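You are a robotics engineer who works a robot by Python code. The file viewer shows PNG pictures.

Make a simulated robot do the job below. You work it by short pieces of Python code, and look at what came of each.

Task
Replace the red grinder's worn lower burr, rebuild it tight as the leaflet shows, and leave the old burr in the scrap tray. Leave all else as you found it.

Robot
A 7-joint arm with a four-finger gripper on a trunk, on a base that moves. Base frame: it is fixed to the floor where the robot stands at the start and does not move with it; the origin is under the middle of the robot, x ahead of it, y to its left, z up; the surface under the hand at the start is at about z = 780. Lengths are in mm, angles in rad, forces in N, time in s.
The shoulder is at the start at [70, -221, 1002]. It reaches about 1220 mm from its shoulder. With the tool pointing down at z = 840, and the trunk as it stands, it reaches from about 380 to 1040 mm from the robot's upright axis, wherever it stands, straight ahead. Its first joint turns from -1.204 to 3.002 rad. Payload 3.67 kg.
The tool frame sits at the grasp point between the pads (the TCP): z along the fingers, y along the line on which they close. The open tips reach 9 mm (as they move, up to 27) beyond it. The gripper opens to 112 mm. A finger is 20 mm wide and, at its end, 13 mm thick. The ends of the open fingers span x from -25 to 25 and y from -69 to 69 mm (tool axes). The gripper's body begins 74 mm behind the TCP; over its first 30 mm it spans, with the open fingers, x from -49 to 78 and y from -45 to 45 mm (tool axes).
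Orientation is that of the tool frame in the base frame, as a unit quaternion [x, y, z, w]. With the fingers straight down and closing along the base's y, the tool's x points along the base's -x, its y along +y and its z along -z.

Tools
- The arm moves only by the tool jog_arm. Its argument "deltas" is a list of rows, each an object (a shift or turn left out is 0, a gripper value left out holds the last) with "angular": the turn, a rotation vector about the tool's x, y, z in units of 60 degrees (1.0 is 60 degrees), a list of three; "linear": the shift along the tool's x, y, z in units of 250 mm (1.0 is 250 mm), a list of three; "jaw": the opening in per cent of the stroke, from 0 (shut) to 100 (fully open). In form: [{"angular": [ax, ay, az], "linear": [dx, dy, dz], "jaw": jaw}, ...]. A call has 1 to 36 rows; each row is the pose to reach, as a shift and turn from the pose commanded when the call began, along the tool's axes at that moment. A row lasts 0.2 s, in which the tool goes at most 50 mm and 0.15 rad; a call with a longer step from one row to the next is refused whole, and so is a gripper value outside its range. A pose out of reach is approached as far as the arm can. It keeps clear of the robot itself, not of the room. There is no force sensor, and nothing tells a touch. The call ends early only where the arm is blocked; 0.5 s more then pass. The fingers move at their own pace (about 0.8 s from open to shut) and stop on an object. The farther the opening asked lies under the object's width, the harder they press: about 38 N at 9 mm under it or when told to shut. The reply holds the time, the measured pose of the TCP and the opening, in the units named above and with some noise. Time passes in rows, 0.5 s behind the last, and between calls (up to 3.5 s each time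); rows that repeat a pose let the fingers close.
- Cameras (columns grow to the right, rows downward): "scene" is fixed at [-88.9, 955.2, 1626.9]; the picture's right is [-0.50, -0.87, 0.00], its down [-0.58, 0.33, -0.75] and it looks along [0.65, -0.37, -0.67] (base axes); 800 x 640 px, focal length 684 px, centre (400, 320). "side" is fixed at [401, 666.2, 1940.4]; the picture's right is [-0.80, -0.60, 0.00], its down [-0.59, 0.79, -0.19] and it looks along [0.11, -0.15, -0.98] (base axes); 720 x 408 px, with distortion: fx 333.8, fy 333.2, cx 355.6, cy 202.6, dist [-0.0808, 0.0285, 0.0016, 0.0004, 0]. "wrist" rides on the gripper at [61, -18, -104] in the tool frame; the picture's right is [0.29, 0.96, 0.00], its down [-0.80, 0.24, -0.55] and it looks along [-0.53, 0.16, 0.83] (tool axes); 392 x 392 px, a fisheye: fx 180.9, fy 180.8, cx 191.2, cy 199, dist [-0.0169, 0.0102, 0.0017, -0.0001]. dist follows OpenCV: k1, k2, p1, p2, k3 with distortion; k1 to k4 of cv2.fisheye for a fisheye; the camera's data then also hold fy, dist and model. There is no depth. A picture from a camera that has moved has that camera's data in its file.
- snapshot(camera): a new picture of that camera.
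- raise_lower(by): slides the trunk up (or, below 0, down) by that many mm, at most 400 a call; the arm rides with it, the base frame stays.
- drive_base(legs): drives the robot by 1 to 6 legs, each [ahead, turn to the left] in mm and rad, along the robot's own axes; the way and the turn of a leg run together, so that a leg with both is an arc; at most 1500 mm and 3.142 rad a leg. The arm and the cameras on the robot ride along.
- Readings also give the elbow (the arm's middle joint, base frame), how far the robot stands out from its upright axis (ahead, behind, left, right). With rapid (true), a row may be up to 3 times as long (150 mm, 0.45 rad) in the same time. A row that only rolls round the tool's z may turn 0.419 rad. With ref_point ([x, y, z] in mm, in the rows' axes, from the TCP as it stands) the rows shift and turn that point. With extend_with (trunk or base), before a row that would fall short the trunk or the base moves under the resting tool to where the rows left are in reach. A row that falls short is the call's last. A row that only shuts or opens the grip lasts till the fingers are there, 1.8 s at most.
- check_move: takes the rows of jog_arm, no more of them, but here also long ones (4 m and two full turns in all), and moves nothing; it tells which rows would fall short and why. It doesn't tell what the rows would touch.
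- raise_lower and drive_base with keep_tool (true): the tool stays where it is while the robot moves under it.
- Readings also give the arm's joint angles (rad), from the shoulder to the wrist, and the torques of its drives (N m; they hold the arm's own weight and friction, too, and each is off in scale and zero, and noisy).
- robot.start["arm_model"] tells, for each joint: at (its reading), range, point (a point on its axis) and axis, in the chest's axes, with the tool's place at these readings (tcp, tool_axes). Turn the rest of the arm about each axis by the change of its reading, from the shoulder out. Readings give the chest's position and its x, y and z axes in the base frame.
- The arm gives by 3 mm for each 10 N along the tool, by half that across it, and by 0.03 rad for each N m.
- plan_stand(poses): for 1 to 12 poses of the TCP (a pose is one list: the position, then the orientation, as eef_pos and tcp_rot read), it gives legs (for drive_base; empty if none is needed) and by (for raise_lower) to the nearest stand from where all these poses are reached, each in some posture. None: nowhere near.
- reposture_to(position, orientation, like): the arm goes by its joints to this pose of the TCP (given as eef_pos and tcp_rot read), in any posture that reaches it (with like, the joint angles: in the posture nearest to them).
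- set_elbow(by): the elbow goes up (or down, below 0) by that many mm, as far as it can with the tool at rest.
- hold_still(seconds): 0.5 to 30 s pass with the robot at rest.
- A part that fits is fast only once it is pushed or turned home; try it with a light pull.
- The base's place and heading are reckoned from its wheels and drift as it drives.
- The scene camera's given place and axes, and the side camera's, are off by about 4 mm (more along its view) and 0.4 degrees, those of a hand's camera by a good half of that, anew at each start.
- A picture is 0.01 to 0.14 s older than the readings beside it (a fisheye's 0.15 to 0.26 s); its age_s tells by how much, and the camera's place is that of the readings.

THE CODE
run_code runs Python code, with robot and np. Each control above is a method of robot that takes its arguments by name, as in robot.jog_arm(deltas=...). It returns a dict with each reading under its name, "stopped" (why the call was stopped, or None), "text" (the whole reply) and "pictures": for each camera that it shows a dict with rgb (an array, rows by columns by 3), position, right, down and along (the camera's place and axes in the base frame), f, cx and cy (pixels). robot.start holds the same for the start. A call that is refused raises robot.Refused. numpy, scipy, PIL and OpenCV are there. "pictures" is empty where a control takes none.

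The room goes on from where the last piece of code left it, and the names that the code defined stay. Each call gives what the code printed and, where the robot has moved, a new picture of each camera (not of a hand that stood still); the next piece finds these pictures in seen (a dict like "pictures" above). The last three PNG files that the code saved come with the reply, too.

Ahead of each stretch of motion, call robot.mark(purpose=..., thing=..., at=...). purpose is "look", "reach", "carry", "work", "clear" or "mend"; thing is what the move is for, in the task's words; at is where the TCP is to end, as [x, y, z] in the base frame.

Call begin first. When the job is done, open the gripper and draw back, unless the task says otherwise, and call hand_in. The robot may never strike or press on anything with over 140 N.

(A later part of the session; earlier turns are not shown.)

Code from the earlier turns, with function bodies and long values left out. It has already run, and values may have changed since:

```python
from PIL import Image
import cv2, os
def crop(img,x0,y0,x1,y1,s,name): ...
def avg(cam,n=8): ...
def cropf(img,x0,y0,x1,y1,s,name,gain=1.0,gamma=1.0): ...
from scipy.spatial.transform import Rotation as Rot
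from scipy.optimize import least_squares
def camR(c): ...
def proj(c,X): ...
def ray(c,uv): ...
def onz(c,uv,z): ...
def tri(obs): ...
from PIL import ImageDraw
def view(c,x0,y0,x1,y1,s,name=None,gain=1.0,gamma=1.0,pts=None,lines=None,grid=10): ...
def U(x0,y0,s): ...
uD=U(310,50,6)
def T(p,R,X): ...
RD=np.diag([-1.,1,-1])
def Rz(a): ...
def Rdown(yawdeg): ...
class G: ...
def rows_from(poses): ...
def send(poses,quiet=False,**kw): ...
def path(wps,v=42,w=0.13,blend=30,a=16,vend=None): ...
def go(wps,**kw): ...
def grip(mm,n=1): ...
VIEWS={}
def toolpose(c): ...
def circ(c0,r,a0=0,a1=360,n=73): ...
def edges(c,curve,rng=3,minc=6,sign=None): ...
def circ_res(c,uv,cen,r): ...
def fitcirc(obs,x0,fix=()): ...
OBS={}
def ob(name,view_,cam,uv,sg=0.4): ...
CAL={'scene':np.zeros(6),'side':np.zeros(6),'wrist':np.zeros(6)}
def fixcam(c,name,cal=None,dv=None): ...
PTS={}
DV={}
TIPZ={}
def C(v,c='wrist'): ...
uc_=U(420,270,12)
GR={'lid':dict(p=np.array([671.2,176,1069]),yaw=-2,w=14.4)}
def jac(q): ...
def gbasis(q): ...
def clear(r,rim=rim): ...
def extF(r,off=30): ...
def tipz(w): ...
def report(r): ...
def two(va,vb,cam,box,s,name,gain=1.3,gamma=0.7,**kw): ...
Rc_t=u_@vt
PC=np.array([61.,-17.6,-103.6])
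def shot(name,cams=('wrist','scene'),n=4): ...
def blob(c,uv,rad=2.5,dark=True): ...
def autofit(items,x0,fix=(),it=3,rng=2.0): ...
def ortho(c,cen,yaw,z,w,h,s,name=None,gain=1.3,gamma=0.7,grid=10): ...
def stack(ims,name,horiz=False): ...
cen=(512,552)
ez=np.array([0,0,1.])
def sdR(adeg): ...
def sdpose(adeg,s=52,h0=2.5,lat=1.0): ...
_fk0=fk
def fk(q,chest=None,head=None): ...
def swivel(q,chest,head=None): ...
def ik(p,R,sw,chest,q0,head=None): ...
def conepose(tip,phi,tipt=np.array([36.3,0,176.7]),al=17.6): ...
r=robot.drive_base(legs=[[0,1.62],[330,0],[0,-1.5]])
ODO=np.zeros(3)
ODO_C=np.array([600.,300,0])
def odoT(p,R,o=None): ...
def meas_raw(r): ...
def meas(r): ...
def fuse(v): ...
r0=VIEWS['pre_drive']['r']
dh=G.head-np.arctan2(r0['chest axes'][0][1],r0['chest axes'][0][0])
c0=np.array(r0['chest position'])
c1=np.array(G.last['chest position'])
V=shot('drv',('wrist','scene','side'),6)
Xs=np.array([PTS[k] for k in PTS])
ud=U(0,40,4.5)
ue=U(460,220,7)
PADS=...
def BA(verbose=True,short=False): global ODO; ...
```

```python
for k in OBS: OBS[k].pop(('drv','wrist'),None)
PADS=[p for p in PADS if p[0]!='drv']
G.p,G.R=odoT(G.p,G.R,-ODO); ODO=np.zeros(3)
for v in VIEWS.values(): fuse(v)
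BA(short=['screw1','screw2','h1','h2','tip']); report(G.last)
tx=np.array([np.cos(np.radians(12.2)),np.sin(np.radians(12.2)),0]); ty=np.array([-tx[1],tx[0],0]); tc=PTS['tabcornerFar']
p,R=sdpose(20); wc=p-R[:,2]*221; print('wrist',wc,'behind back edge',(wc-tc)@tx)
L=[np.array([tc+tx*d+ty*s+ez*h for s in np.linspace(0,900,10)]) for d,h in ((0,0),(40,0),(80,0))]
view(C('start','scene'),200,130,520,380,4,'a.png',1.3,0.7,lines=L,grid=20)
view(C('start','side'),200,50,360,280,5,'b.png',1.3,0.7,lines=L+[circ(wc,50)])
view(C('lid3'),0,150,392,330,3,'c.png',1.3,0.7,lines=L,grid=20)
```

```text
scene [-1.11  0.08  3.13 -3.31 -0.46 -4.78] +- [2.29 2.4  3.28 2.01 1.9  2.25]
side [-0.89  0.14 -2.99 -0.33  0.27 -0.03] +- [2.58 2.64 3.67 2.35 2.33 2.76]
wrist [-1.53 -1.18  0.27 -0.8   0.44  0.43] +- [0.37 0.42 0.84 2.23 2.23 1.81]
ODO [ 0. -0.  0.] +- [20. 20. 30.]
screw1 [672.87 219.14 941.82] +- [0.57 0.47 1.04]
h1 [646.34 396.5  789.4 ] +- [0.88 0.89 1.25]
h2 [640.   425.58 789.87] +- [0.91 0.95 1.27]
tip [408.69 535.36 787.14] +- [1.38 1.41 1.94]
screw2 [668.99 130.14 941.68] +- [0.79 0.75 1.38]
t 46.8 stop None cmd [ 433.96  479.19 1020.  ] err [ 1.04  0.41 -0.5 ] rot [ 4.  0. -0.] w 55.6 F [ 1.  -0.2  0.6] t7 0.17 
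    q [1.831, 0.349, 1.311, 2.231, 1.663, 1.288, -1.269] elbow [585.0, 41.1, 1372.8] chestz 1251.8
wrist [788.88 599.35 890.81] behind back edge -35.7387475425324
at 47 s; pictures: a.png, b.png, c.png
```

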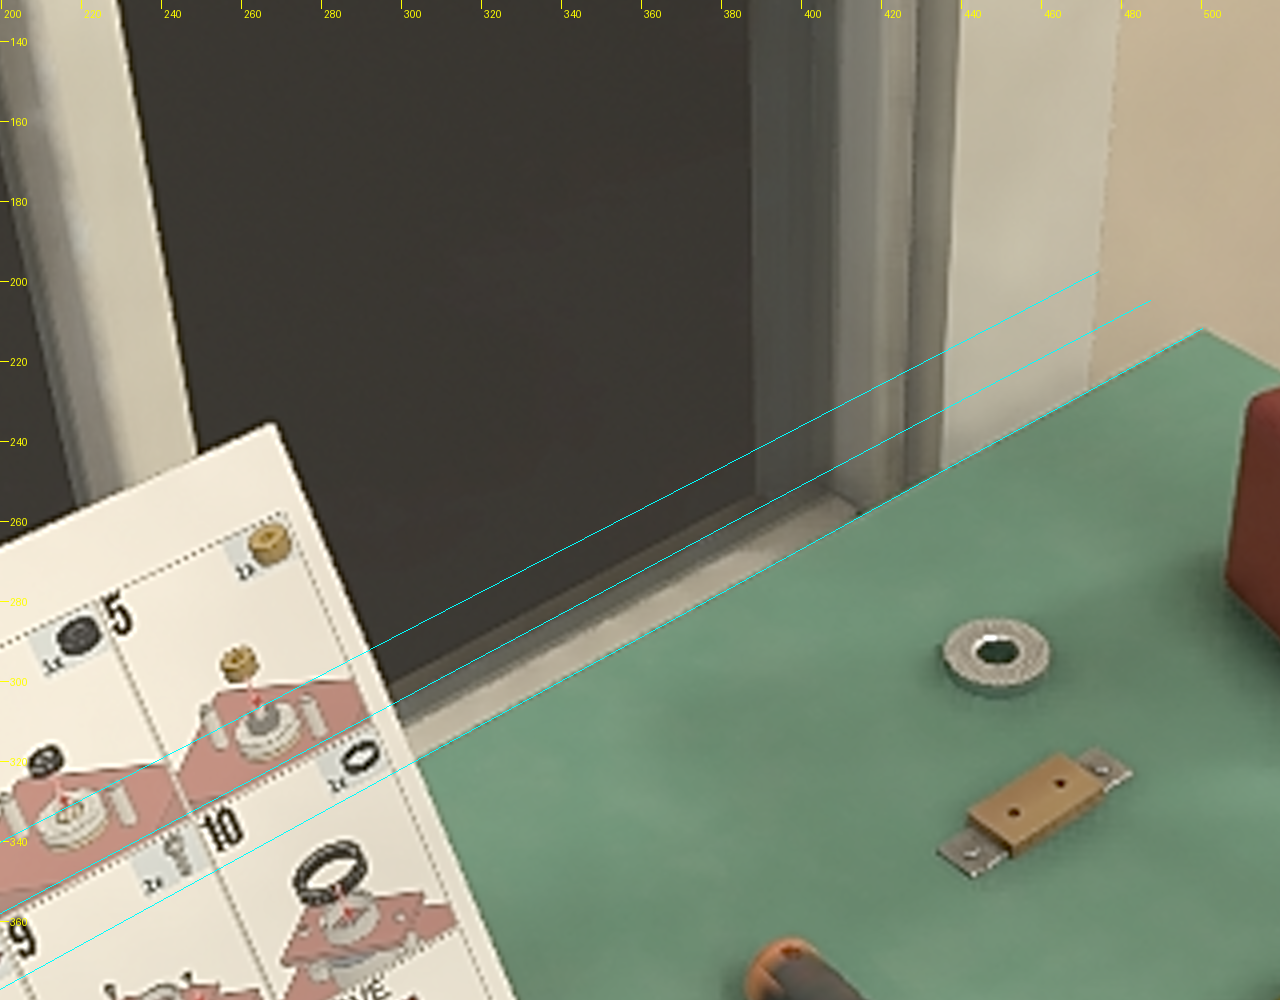

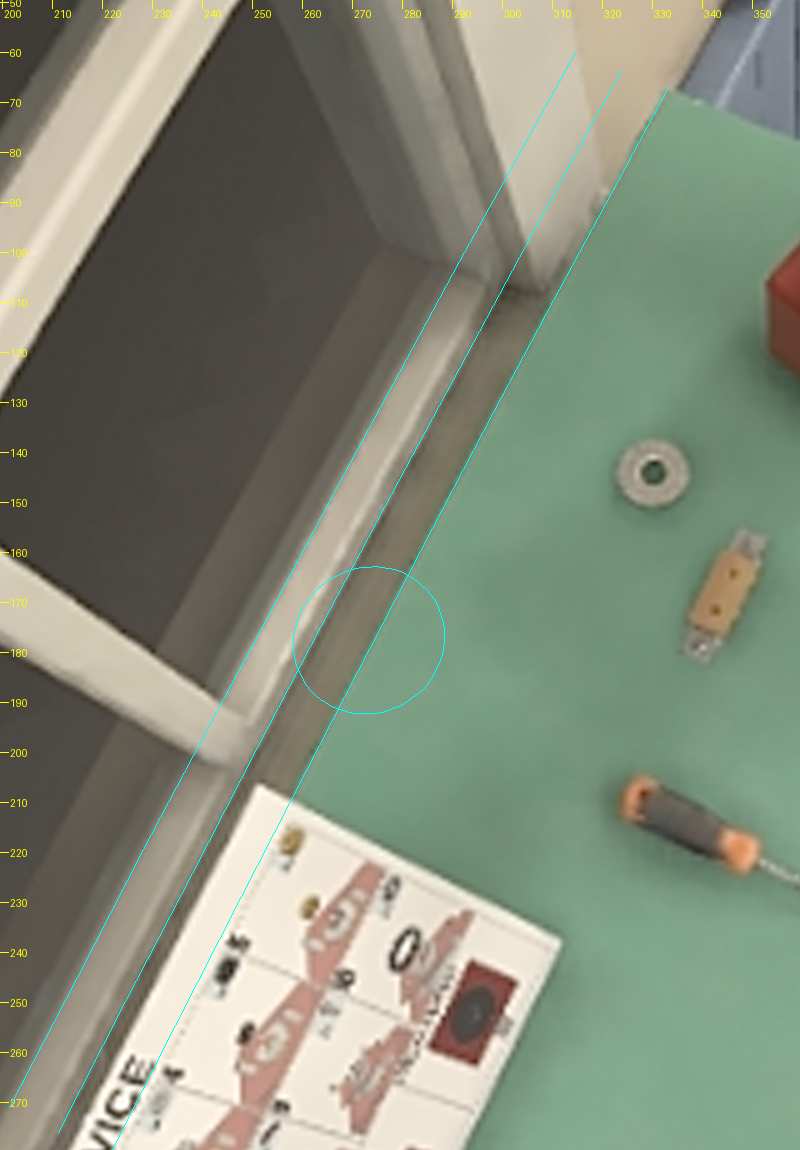

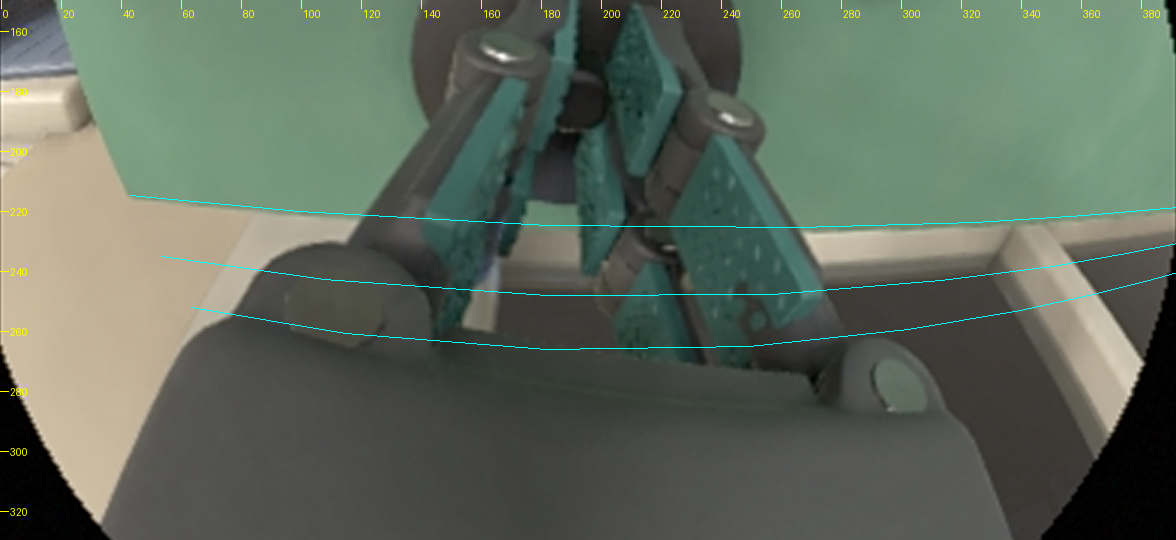

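```python
def go(wps,settle=0,**kw):
    ps=path(wps,**kw); return send(ps+[ps[-1]]*settle)
p,R=sdpose(20)
ps=path([(p+[0,0,90],R,56),(p+[0,0,50],R,56,12)])
print(len(ps),robot.check_move(deltas=rows_from(ps+[(p,R,50)]))['text'])
robot.mark(purpose='reach',thing='screwdriver',at=(p+[0,0,50]).tolist())
send(ps+[ps[-1]])
V=shot('sd0',('wrist','scene','side'),6)
Xs=np.array([PTS[k] for k in PTS])
view(C('sd0'),0,20,330,260,3.6,'a.png',1.2,0.75,pts=Xs)
def padlines(V,w): return [T(V['pt'],V['Rt'],[[xa,w/2*sy,-15],[xa,w/2*sy,tipz(w)],[xb,w/2*sy,tipz(w)],[xb,w/2*sy,-15]]) for sy in (1,-1) for xa,xb in ((5,25),(-5,-25))]
view(C('sd0','scene'),300,260,480,450,6,'b.png',1.4,0.7,lines=padlines(V,55.6))
```

```text
15 every row is in reach
t 50.4 stop None cmd [584.06 565.07 865.23] err [1.84 0.13 0.37] rot [ 3.  1. -4.] w 55.6 F [ 6.   1.8 -3.8] t7 0.03 
    q [1.295, 0.038, 1.356, 1.002, 2.463, 1.957, -2.124] elbow [575.1, 202.9, 1103.0] chestz 1251.8
at 50 s; pictures: scene, wrist, side, a.png, b.png
```

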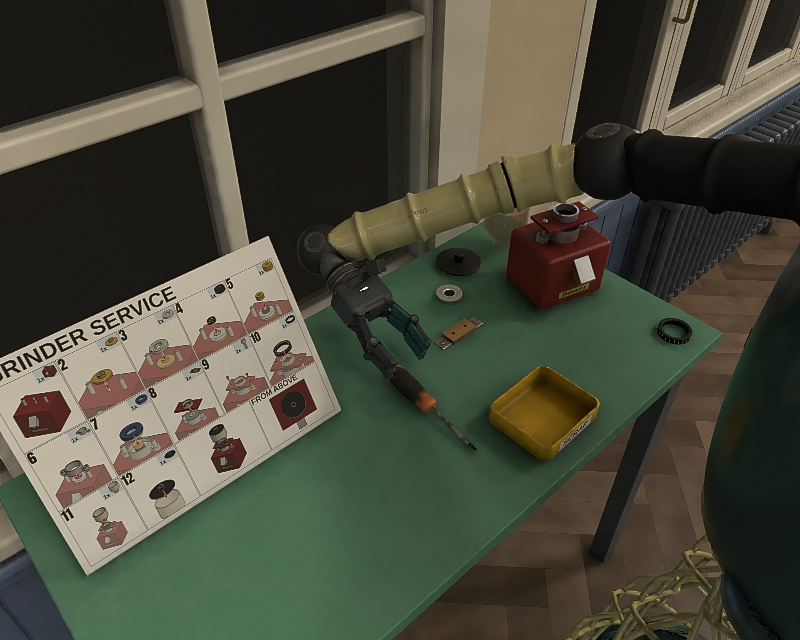

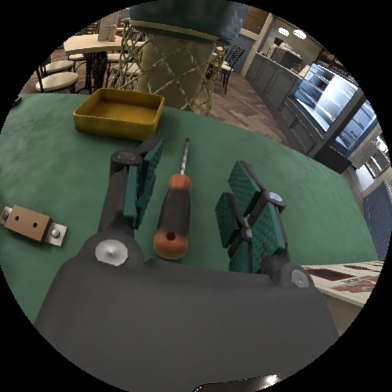

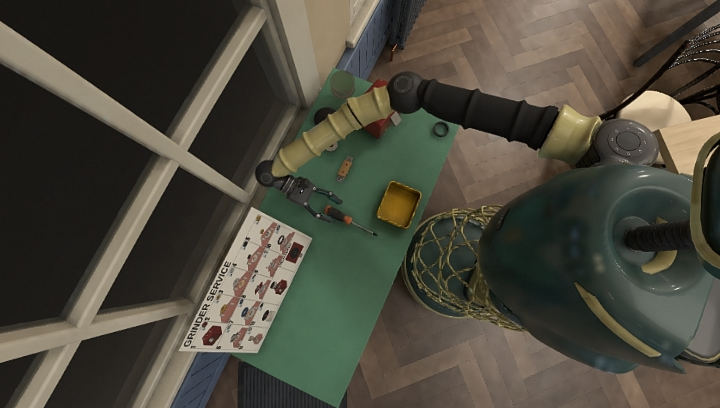

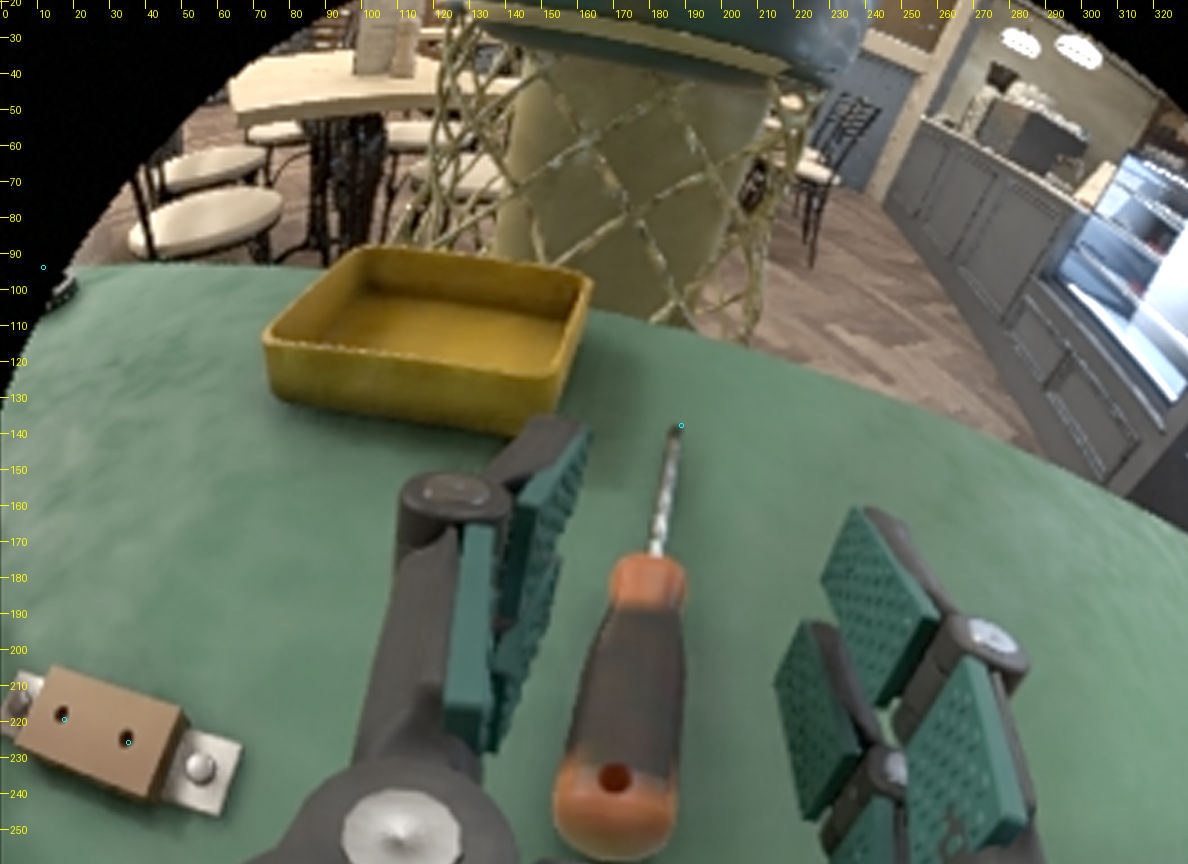

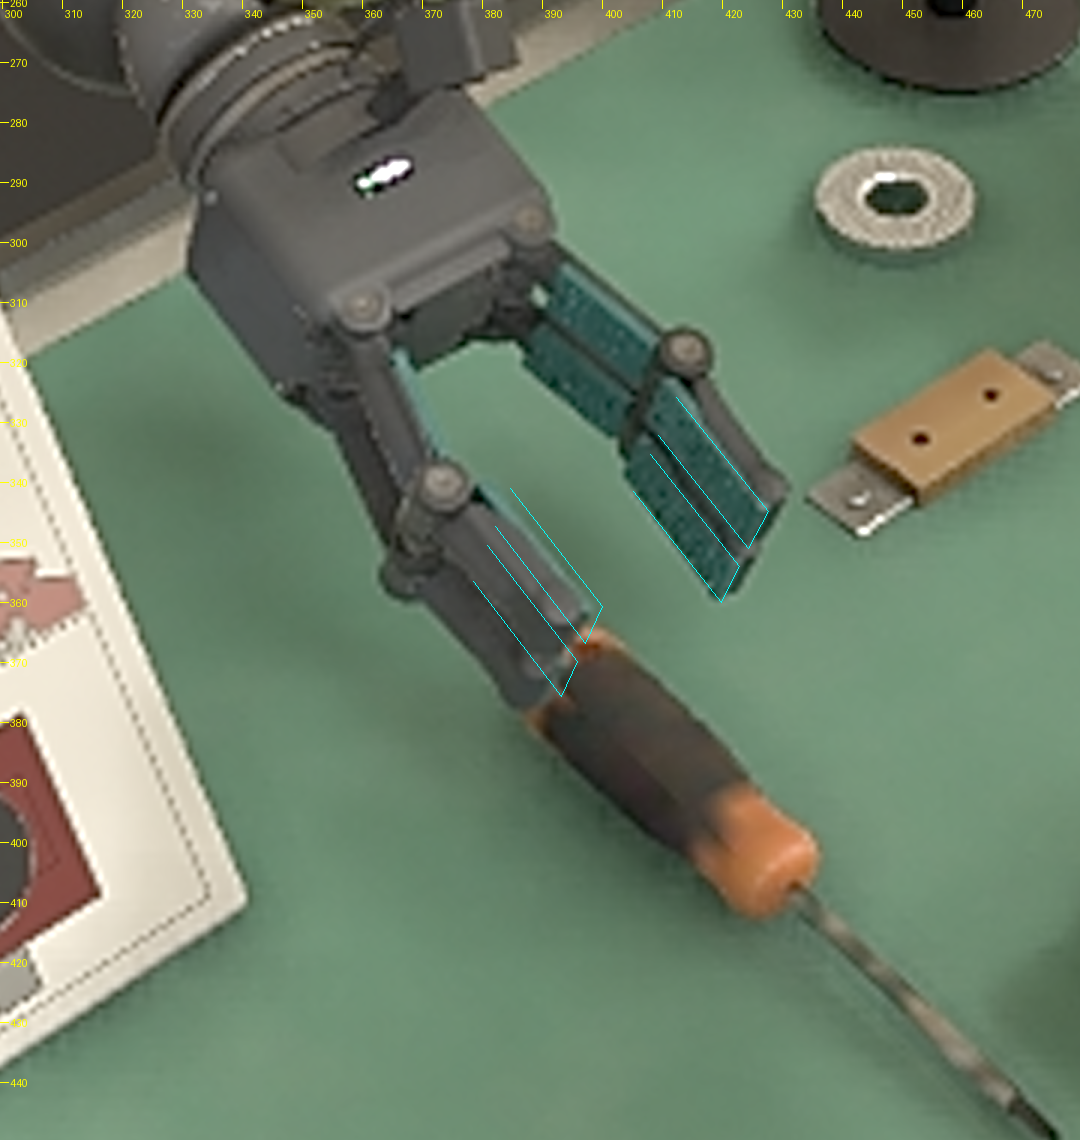

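```python
for h in ('h1','h2'):
    g=proj(C('sd0'),PTS[h])[0]; b=blob(C('sd0'),g,2.8); ob(h,'sd0','wrist',b,0.3); print(b-g)
u5=U(0,20,3.6); u6=U(300,260,6)
ob('tip','sd0','wrist',u5(678,425),.5)
ob('hang','sd0','wrist',u5(615,777),.5); ob('hang','start','scene',U(375,355,10)(229,130),.4); ob('hang','start','side',uD(115,951),.5)
ob('rivet','sd0','wrist',u5(200,767),.6); ob('rivet','start','scene',uc_(277,874),.6)
PADS+=[('sd0','scene',u6(719,604),-25,-1,55.6),('sd0','scene',u6(768,514),25,-1,55.6)]
BA(short=['screw1','screw2','h1','h2','tip','hang'])
# gravity model from all free poses
rs=[robot.start]+[l['r'] for i,l in enumerate(G.log) if abs(l['r']['time_s']-8.5)>0.1 and abs(l['r']['time_s']-25.1)>0.1]
def gbasis(q):
    p,R,P,A=_fk0(q); g=np.array([0,0,-9.81]); B=[]
    for X,n in (((P[1]+P[3])/2,3),(P[3],3),((P[4]+P[5])/2,5),(P[5],5),(p-R[:,2]*130,7)):
        t=np.zeros(7)
        for i in range(n): t[i]=-A[i]@np.cross((X-P[i])/1000,g)
        B.append(t)
    return np.array(B).T
def fitgrav(rs):
    global GM
    B=np.array([gbasis(r['joint angles']) for r in rs]); Y=np.array([r['joint torques'] for r in rs])
    def f(x): return np.r_[(((B@x[:5])*(1+x[5:12])+x[12:19]-Y)/[.5,.3,.3,.2,.06,.06,.06]).ravel(),x[5:12]/0.05,x[12:19]/[1,1,.5,.5,.1,.1,.1],(x[:5]-2)/5]
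    s=least_squares(f,np.r_[np.ones(5),np.zeros(14)],loss='soft_l1'); GM=s.x
    print(GM,(((B@GM[:5])*(1+GM[5:12])+GM[12:19]-Y)).std(0))
fitgrav(rs)
def extF(r,off=None):
    q=r['joint angles']; d=(np.array(r['joint torques'])-GM[12:19])/(1+GM[5:12])-gbasis(q)@GM[:5]
    p,R,P,A=fk(q); X=p+R@(G.cp if off is None else off)
    J=np.array([-np.cross(A[k],(X-P[k])/1000) for k in range(7)]); Wt=1/np.array([.5,.35,.35,.25,.08,.08,.08])
    return np.linalg.lstsq(J*Wt[:,None],d*Wt,rcond=None)[0],d
G.cp=np.array([0,0,30.]); report(G.last)
stack([ortho(c,cen,9.5,794,240,56,5) for c in (C('start','side'),C('sd0'))],'a.png')
view(C('sd0'),140,125,220,270,8,'b.png',1.3,0.7)
```

```text
[-0.9  -1.57]
[-0.91 -1.22]
scene [-1.02  0.27  3.7  -3.12 -0.29 -5.24] +- [2.25 2.3  3.12 2.   1.88 2.19]
side [-0.96  0.26 -3.67 -0.31  0.34 -0.  ] +- [2.59 2.64 3.58 2.35 2.33 2.66]
wrist [-1.5  -1.09  0.12 -0.57  0.42  0.  ] +- [0.35 0.41 0.71 2.21 2.09 1.76]
ODO [0.75 1.83 4.32] +- [1.55 1.41 5.42]
screw1 [672.8  219.12 941.99] +- [0.55 0.47 0.95]
h1 [646.14 396.3  789.72] +- [0.85 0.88 0.95]
h2 [639.85 425.51 789.95] +- [0.87 0.94 0.97]
tip [408.7  535.   787.11] +- [1.34 1.34 1.19]
screw2 [668.96 130.11 941.84] +- [0.78 0.75 1.34]
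hang [594.55 564.84 812.85] +- [1.19 1.32 1.13]
   ('h1', 'sd0', 'wrist', array([-0.72, -0.91]))
   ('h2', 'sd0', 'wrist', array([-1.08, -1.03]))
   ('hang', 'sd0', 'wrist', array([-1.92, -0.23]))
[ 3.36  5.07 -1.24  2.55  1.93  0.02 -0.05  0.02  0.    0.02 -0.02  0.    0.07 -0.88 -1.94  2.49 -0.07  0.01  0.1 ] [0.69 0.43 0.4  0.23 0.1  0.07 0.05]
t 50.4 stop None cmd [583.66 566.83 865.23] err [1.84 0.14 0.37] rot [ 3.  1. -4.] w 55.6 F [-0.9 -0.  -0. ] t7 0.03 
    q [1.295, 0.038, 1.356, 1.002, 2.463, 1.957, -2.124] elbow [575.1, 202.9, 1103.0] chestz 1251.8
at 50 s; pictures: a.png, b.png
```

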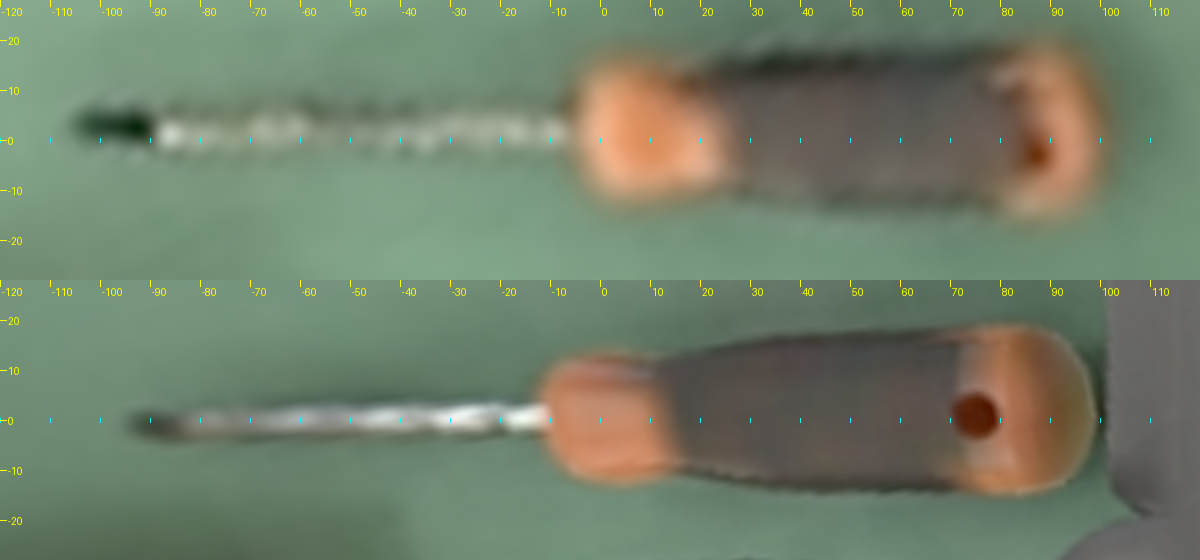

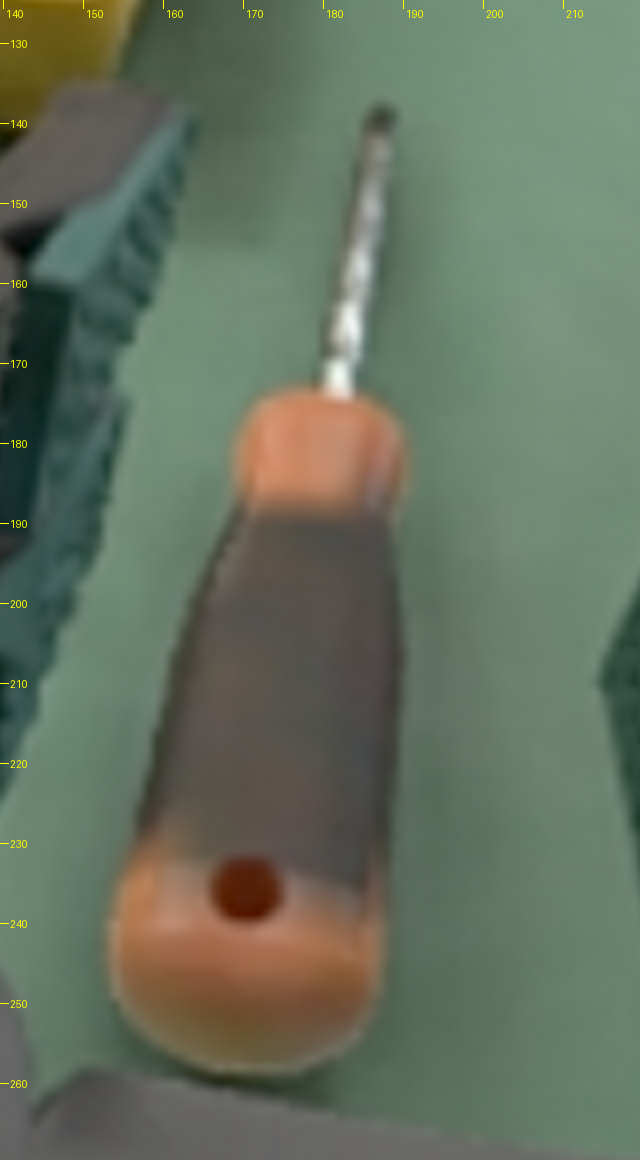

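```python
OBS.pop('hang'); PTS.pop('hang')
SDyaw=9.8; ex=np.array([np.cos(np.radians(SDyaw)),np.sin(np.radians(SDyaw)),0]); ey=np.array([-ex[1],ex[0],0])
p,R=sdpose(20,s=46,h0=2.5,lat=0.9); print(p,T(p,R,[-25,0,27]))
robot.mark(purpose='reach',thing='screwdriver',at=p.tolist())
go([(p+[0,0,8],R,48),(p,R,46,6)],v=20)
V=shot('sd1')
view(C('sd1'),120,110,270,280,6,'a.png',1.3,0.7)
view(C('sd1','scene'),320,290,480,450,6,'b.png',1.4,0.7)
```

```text
[578.09 564.33 815.23] [561.52 561.47 782.5 ]
t 52.0 stop None cmd [578.09 564.33 815.23] err [ 0.22  2.21 -0.83] rot [-2. -1.  6.] w 45.7 F [0.9 0.5 0.6] t7 0.08 
    q [1.243, 0.012, 1.333, 0.937, 2.412, 1.95, -2.18] elbow [563.0, 212.0, 1074.7] chestz 1251.8
at 52 s; pictures: scene, wrist, side, a.png, b.png
```

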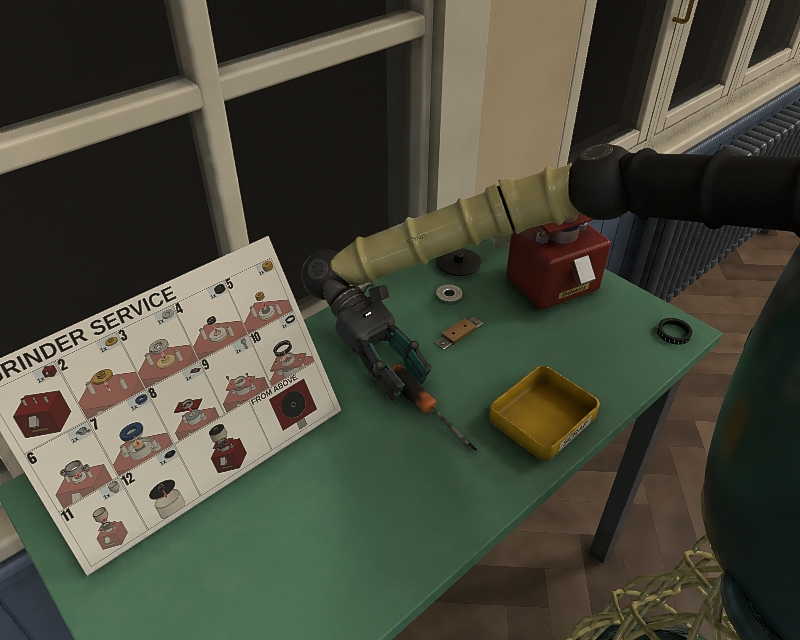

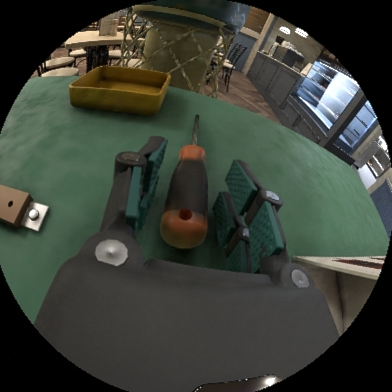

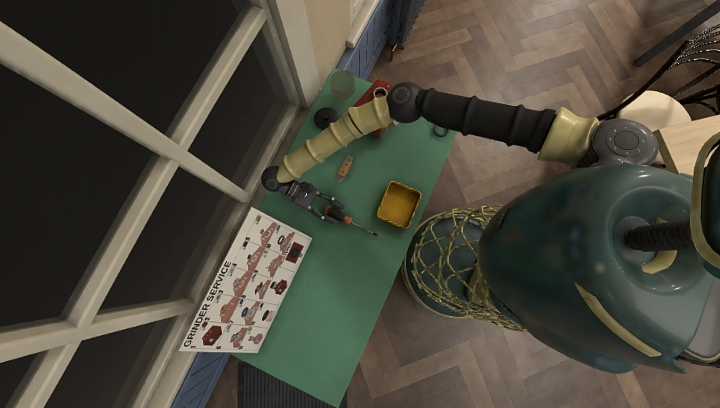

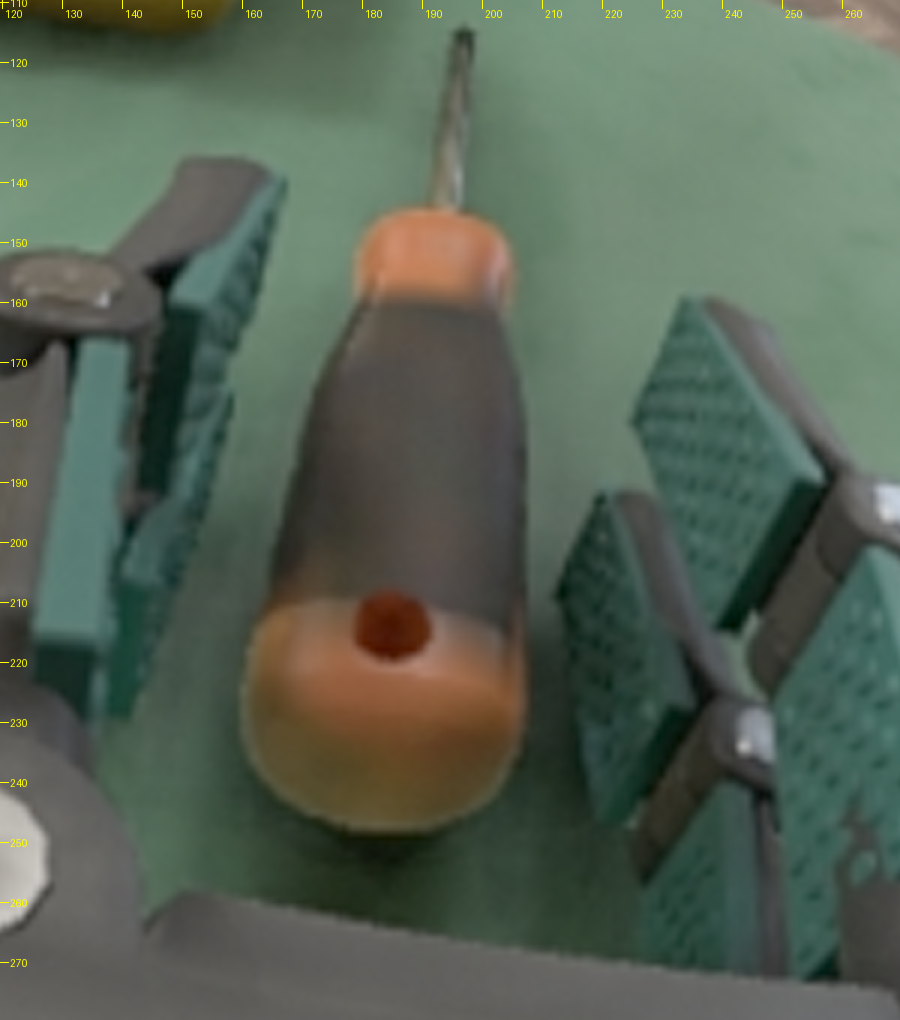

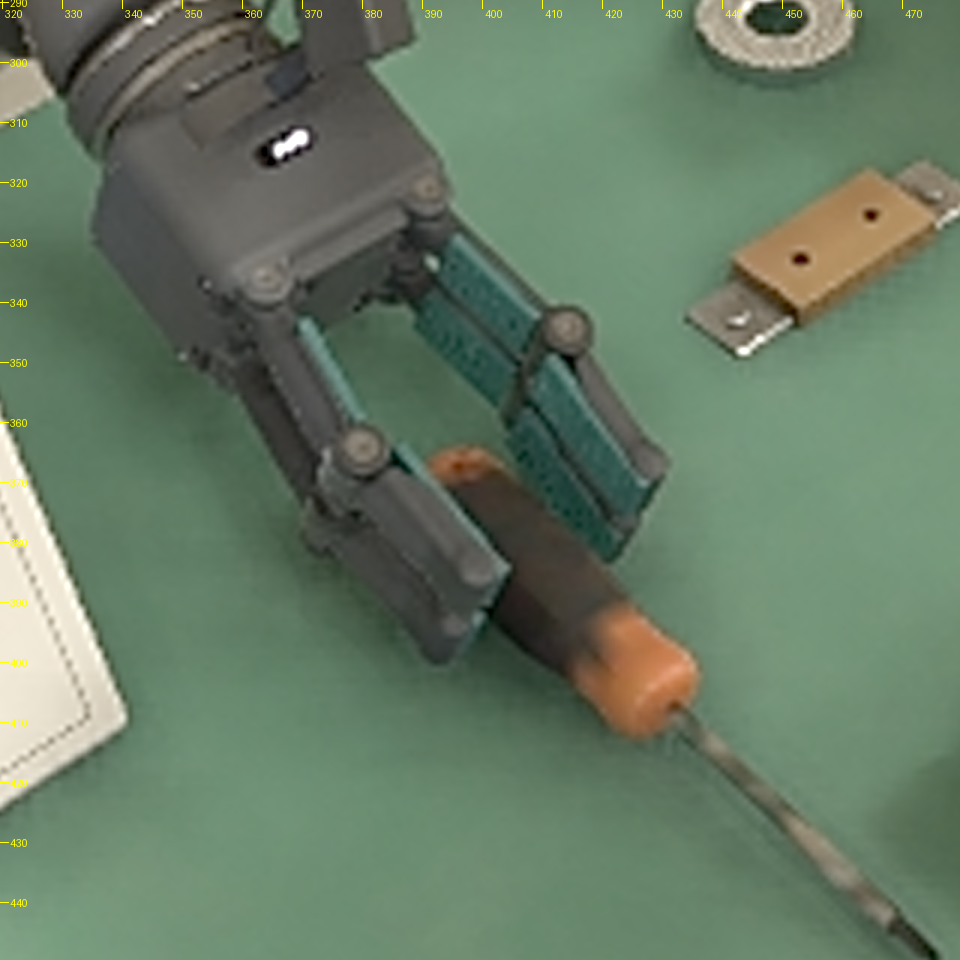

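```python
grip(10)
GR['sd']=dict(p=G.p.copy(),R=G.R.copy(),w=G.last['gripper_width'])
V=shot('sd2')
robot.mark(purpose='carry',thing='screwdriver',at=(G.p+[0,0,45]).tolist())
go([(G.p+[0,0,45],None,None)],v=20,settle=1)
V=shot('sd3',('wrist','scene','side'),6)
stack([view(C(v),140,100,250,270,4,None,1.3,0.7) for v in('sd1','sd2','sd3')],'a.png',True)
view(C('sd3','scene'),320,270,500,450,6,'b.png',1.4,0.7)
```

```text
t 52.6 stop None cmd [578.09 564.33 815.23] err [ 0.42  2.11 -1.13] rot [-2. -1.  6.] w 33.8 F [0.2 0.3 0.2] t7 0.01 
    q [1.243, 0.012, 1.333, 0.937, 2.412, 1.951, -2.182] elbow [560.0, 213.7, 1076.8] chestz 1250.0
t 53.7 stop None cmd [578.09 564.33 860.23] err [ 0.72  1.41 -0.03] rot [ 3. -1.  5.] w 33.8 F [ 0.8  0.3 -0.6] t7 0.12 
    q [1.286, 0.045, 1.363, 1.018, 2.449, 1.95, -2.121] elbow [573.7, 198.0, 1097.2] chestz 1250.0
at 54 s; pictures: scene, wrist, side, a.png, b.png
```

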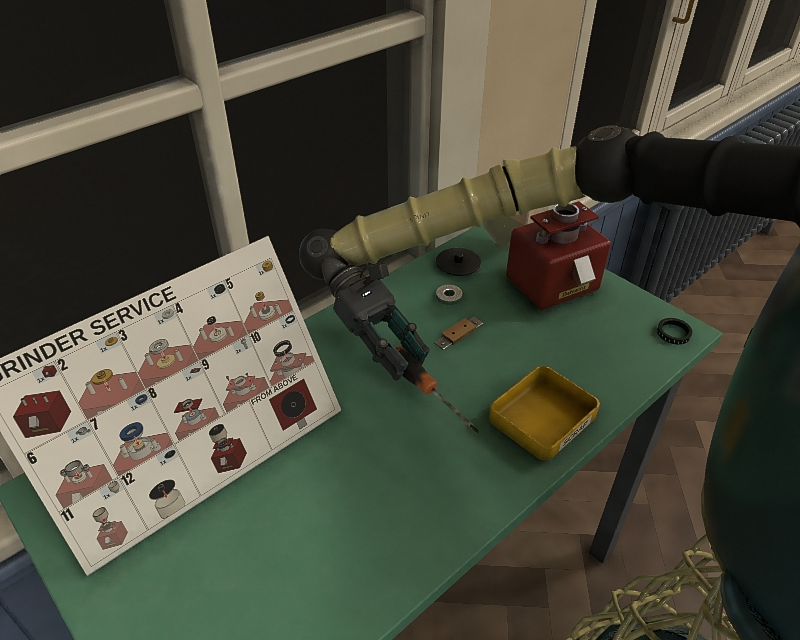

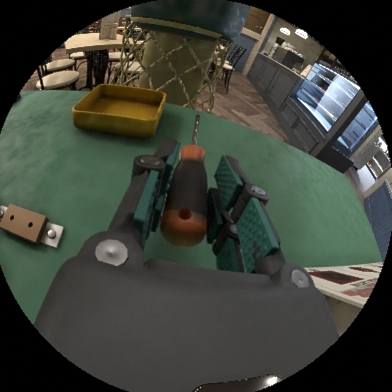

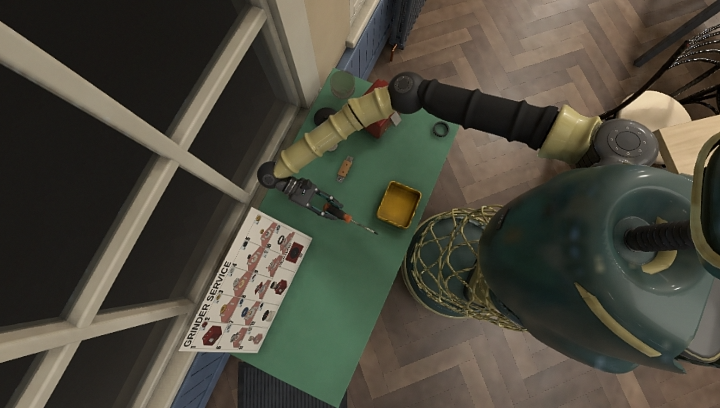

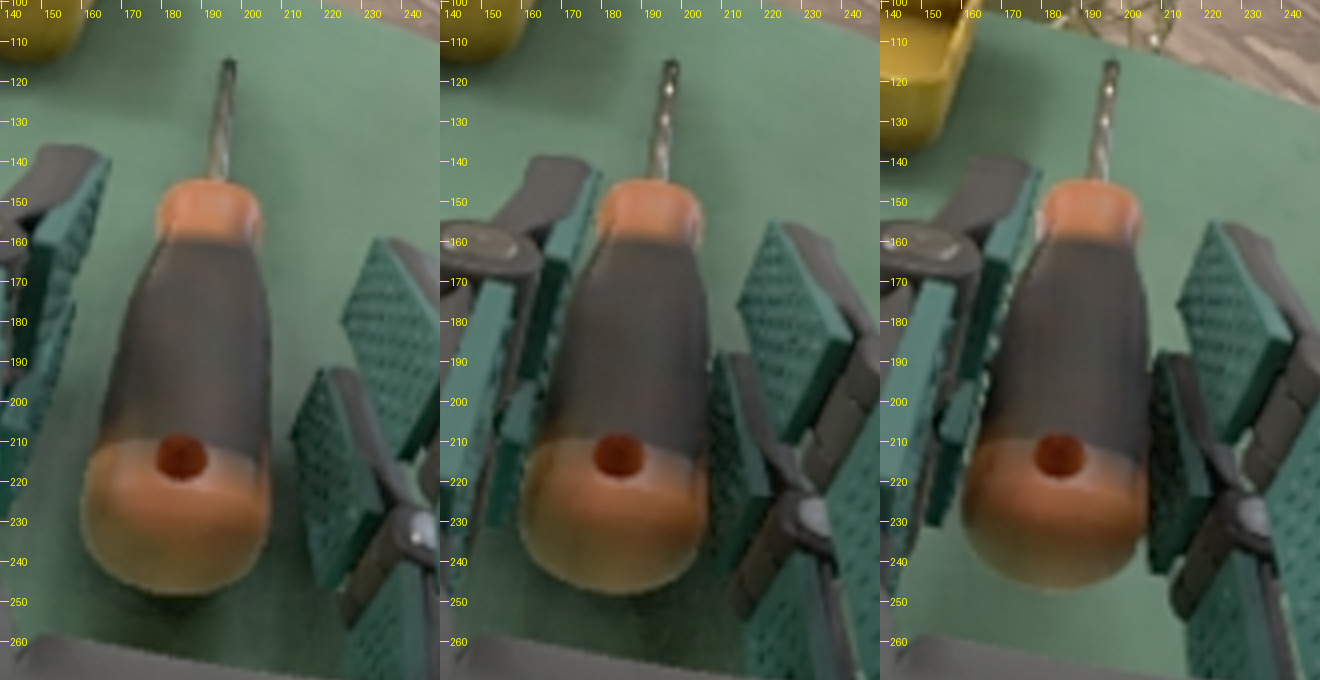

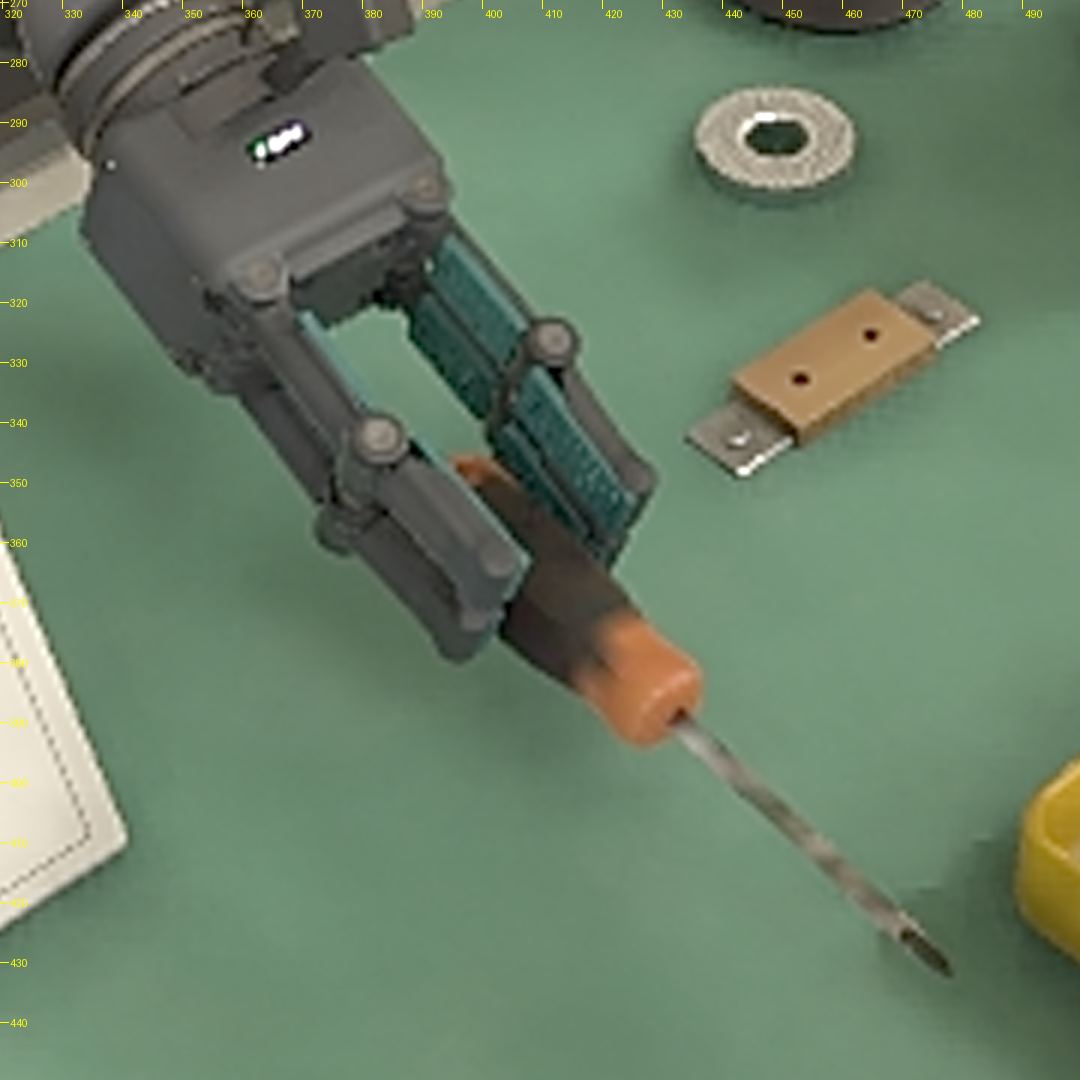

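```python
def toolcam(v,cam):
    """camera of view v expressed in the tool frame"""
    V=VIEWS[v]; c=dict(C(v,cam))
    if cam=='wrist': c=fixcam(V['wrist'],'wrist')
    p,R=V['pt'],V['Rt']
    if cam!='wrist' and v in DV:
        cp=p+R@PC+DV[v][:3]; R=Rot.from_rotvec(DV[v][3:]*1e-3).as_matrix()@R; p=cp-R@PC
    c['position']=R.T@(c['position']-p); c['right'],c['down'],c['along']=camR(c)@R
    return c
V=VIEWS['sd1']; print('tip',V['Rt'].T@(PTS['tip']-V['pt']),'hdl',V['Rt'].T@(np.array([*cen,797])+85*ex+0.9*ey-V['pt']))
TIP=np.array([35.,-1.5,168.]); HDL=np.array([-21,0,-10.])
def sdlines(TIP,HDL):
    d=(TIP-HDL)/np.linalg.norm(TIP-HDL); return [np.array([TIP-d*s for s in (0,50,100,150,205)])]
def strip(c,TIP,HDL,s=5,name=None,s0=-15,s1=220,hw=24):
    """picture resampled on the plane through the driver's axis that faces the camera"""
    d=(TIP-HDL)/np.linalg.norm(TIP-HDL); v=TIP-d*60-c['position']; n=np.cross(d,v); n/=np.linalg.norm(n)
    A,B=np.meshgrid(np.arange(s0,s1,1/s),np.arange(-hw,hw,1/s))
    uv=proj(c,(TIP-A[...,None]*d+B[...,None]*n).reshape(-1,3)).reshape(*A.shape,2).astype(np.float32)
    im=cv2.remap(np.asarray(c['rgb'],np.float32),uv[...,0],uv[...,1],cv2.INTER_CUBIC)
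    im=Image.fromarray((255*(np.clip(im*1.3,0,255)/255)**0.7).astype(np.uint8)); dr=ImageDraw.Draw(im)
    for g in range(0,s1,10):
        u=(g-s0)*s; dr.line([u-2,hw*s,u+2,hw*s],fill=(0,255,255)); dr.line([u,0,u,6],fill=(255,255,0)); dr.text((u+2,4),str(g),fill=(255,255,0))
    dr.text((5,2*hw*s-14),'down = '+str(n.round(2)),fill=(255,255,0))
    return im
u7=U(320,270,6); u8=U(140,100,4)
X,e=tri([(toolcam('sd3','scene'),u7(952,975)),(toolcam('sd3','wrist'),u8(1112-880,59))]); print(X,e)
TIP=X
stack([strip(toolcam('sd3',c),TIP,HDL) for c in('wrist','scene','side')],'a.png')
```

```text
tip [ 34.35  -1.33 171.69] hdl [-21.6   -1.87  -9.82]
[ 32.66  -0.29 173.86] [array([ 0.11, -0.1 ]), array([0.11, 0.11])]
at 54 s; pictures: a.png
```

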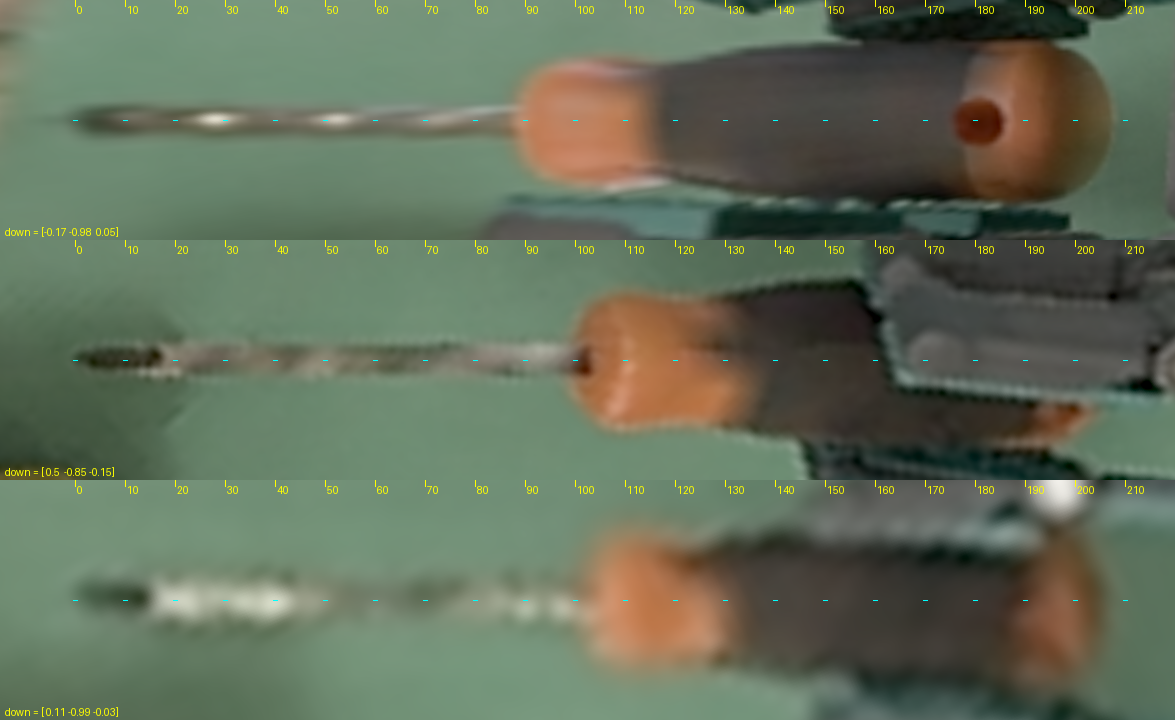

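```python
def Rb():
    d=(TIP-HDL)/np.linalg.norm(TIP-HDL); ax=np.cross(d,[0,0,1.]); s=np.linalg.norm(ax)
    return Rot.from_rotvec(ax/s*np.arctan2(s,d[2])).as_matrix()
def dpose(tip,phi,tilt=None):
    R=Rdown(phi)@Rb()
    if tilt is not None: R=Rot.from_rotvec(tilt).as_matrix()@R
    return np.asarray(tip,float)-R@TIP,R
def resample(fn,v=42,w=0.135,a=0.35,jaw=None,n=400,v0=0.1):
    """fn(t), t in 0..1 -> (p,R); rows within the step limits, easing in and out (a: speed gain per row, as a share of full speed)"""
    ts=np.linspace(0,1,n); PR=[fn(t) for t in ts]
    P=np.array([x[0] for x in PR]); Rs=Rot.from_matrix(np.array([x[1] for x in PR]))
    ds=np.maximum(np.linalg.norm(np.diff(P,axis=0),axis=1)/v,(Rs[:-1].inv()*Rs[1:]).magnitude()/w)+1e-9
    S=np.r_[0,np.cumsum(ds)]; vm=np.minimum(1,np.sqrt(v0**2+2*a*np.minimum(S,S[-1]-S)))
    tt=np.r_[0,np.cumsum(2*ds/(vm[1:]+vm[:-1]))]; N=int(np.ceil(tt[-1]))
    return [(*fn(float(np.interp(tt[-1]*k/N,tt,ts))),G.jaw if jaw is None else jaw) for k in range(1,N+1)]
def sm(t,a=0,b=1):
    t=np.clip((t-a)/(b-a),0,1); return t*t*(3-2*t)
def bez(Pts,t):
    Pts=[np.asarray(p,float) for p in Pts]
    while len(Pts)>1: Pts=[(1-t)*a+t*b for a,b in zip(Pts[:-1],Pts[1:])]
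    return Pts[0]
def simq(ps,q=None,sw=None):
    q=np.array(G.last['joint angles']) if q is None else q; ch=G.last['chest position']
    sw=swivel(q,ch) if sw is None else sw; Q=[]
    for p,R,j in ps:
        q,e=ik(p,R,sw,ch,q); Q.append(q)
    return np.array(Q)
def dstate():
    RDm=G.R@Rb().T; z=RDm[:,2]; ax=np.cross([0,0,-1.],z); s=np.linalg.norm(ax); tilt=ax/max(s,1e-9)*np.arctan2(s,-z[2])
    M=Rot.from_rotvec(-tilt).as_matrix()@RDm@RD
    return G.p+G.R@TIP,np.degrees(np.arctan2(M[1,0],M[0,0])),tilt
tip0,phi0,tilt0=dstate(); print(tip0,phi0,tilt0)
S1=PTS['screw1'].copy(); S2=PTS['screw2'].copy()
PHI_A=-272
pE,RE=dpose(S1+[0,0,20],PHI_A); p0_=G.p.copy()
def fn(t):
    R=dpose([0,0,0],phi0+(PHI_A-phi0)*t**1.4,tilt0*(1-sm(t,-0.05,0.6))/(1-sm(0,-0.05,0.6)))[1]
    return bez([p0_,p0_+[0,-20,290],[650,330,1230],pE+[0,0,50],pE],t),R
ps=resample(fn); print(len(ps))
tp=np.array([p+R@TIP for p,R,j in ps]); print(tp[::3]); Q=simq(ps); print(Q.min(0),Q.max(0),Q[-1])
print(robot.check_move(deltas=rows_from(ps[1::2]))['text'])
```

```text
[406.14 534.34 831.45] 9.868092524392157 [-0.26  1.48  0.  ]
44
[[ 406.52  533.38  840.74]
 [ 419.88  511.88  907.68]
 [ 450.88  478.82  939.61]
 [ 490.67  445.27  955.73]
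 [ 534.    411.65  968.65]
 [ 575.51  378.01  981.6 ]
 [ 609.87  344.63  993.83]
 [ 631.78  312.41 1002.81]
 [ 638.22  283.16 1006.79]
 [ 641.75  260.15 1005.77]
 [ 646.24  243.33 1000.88]
 [ 651.93  231.77  993.18]
 [ 658.69  224.43  983.54]
 [ 666.03  220.43  972.7 ]
 [ 672.17  219.15  963.04]]
[ 1.3   0.05  1.37  1.04  1.86  1.35 -2.09] [1.86 1.04 1.59 2.01 2.45 1.96 2.69] [1.86 1.04 1.42 2.01 1.87 1.35 2.69]
would fall short: row 15, 16, 17, 18, 19, 20, 21, 22 (row 15: joint 6, 7 at its end (1 is at the shoulder); short by 8.0 mm and 2.67 rad; another posture of the arm reaches the last pose; with extend_with the robot looks for a place from which the rows are in reach)
at 54 s; pictures: scene, wrist, side
```

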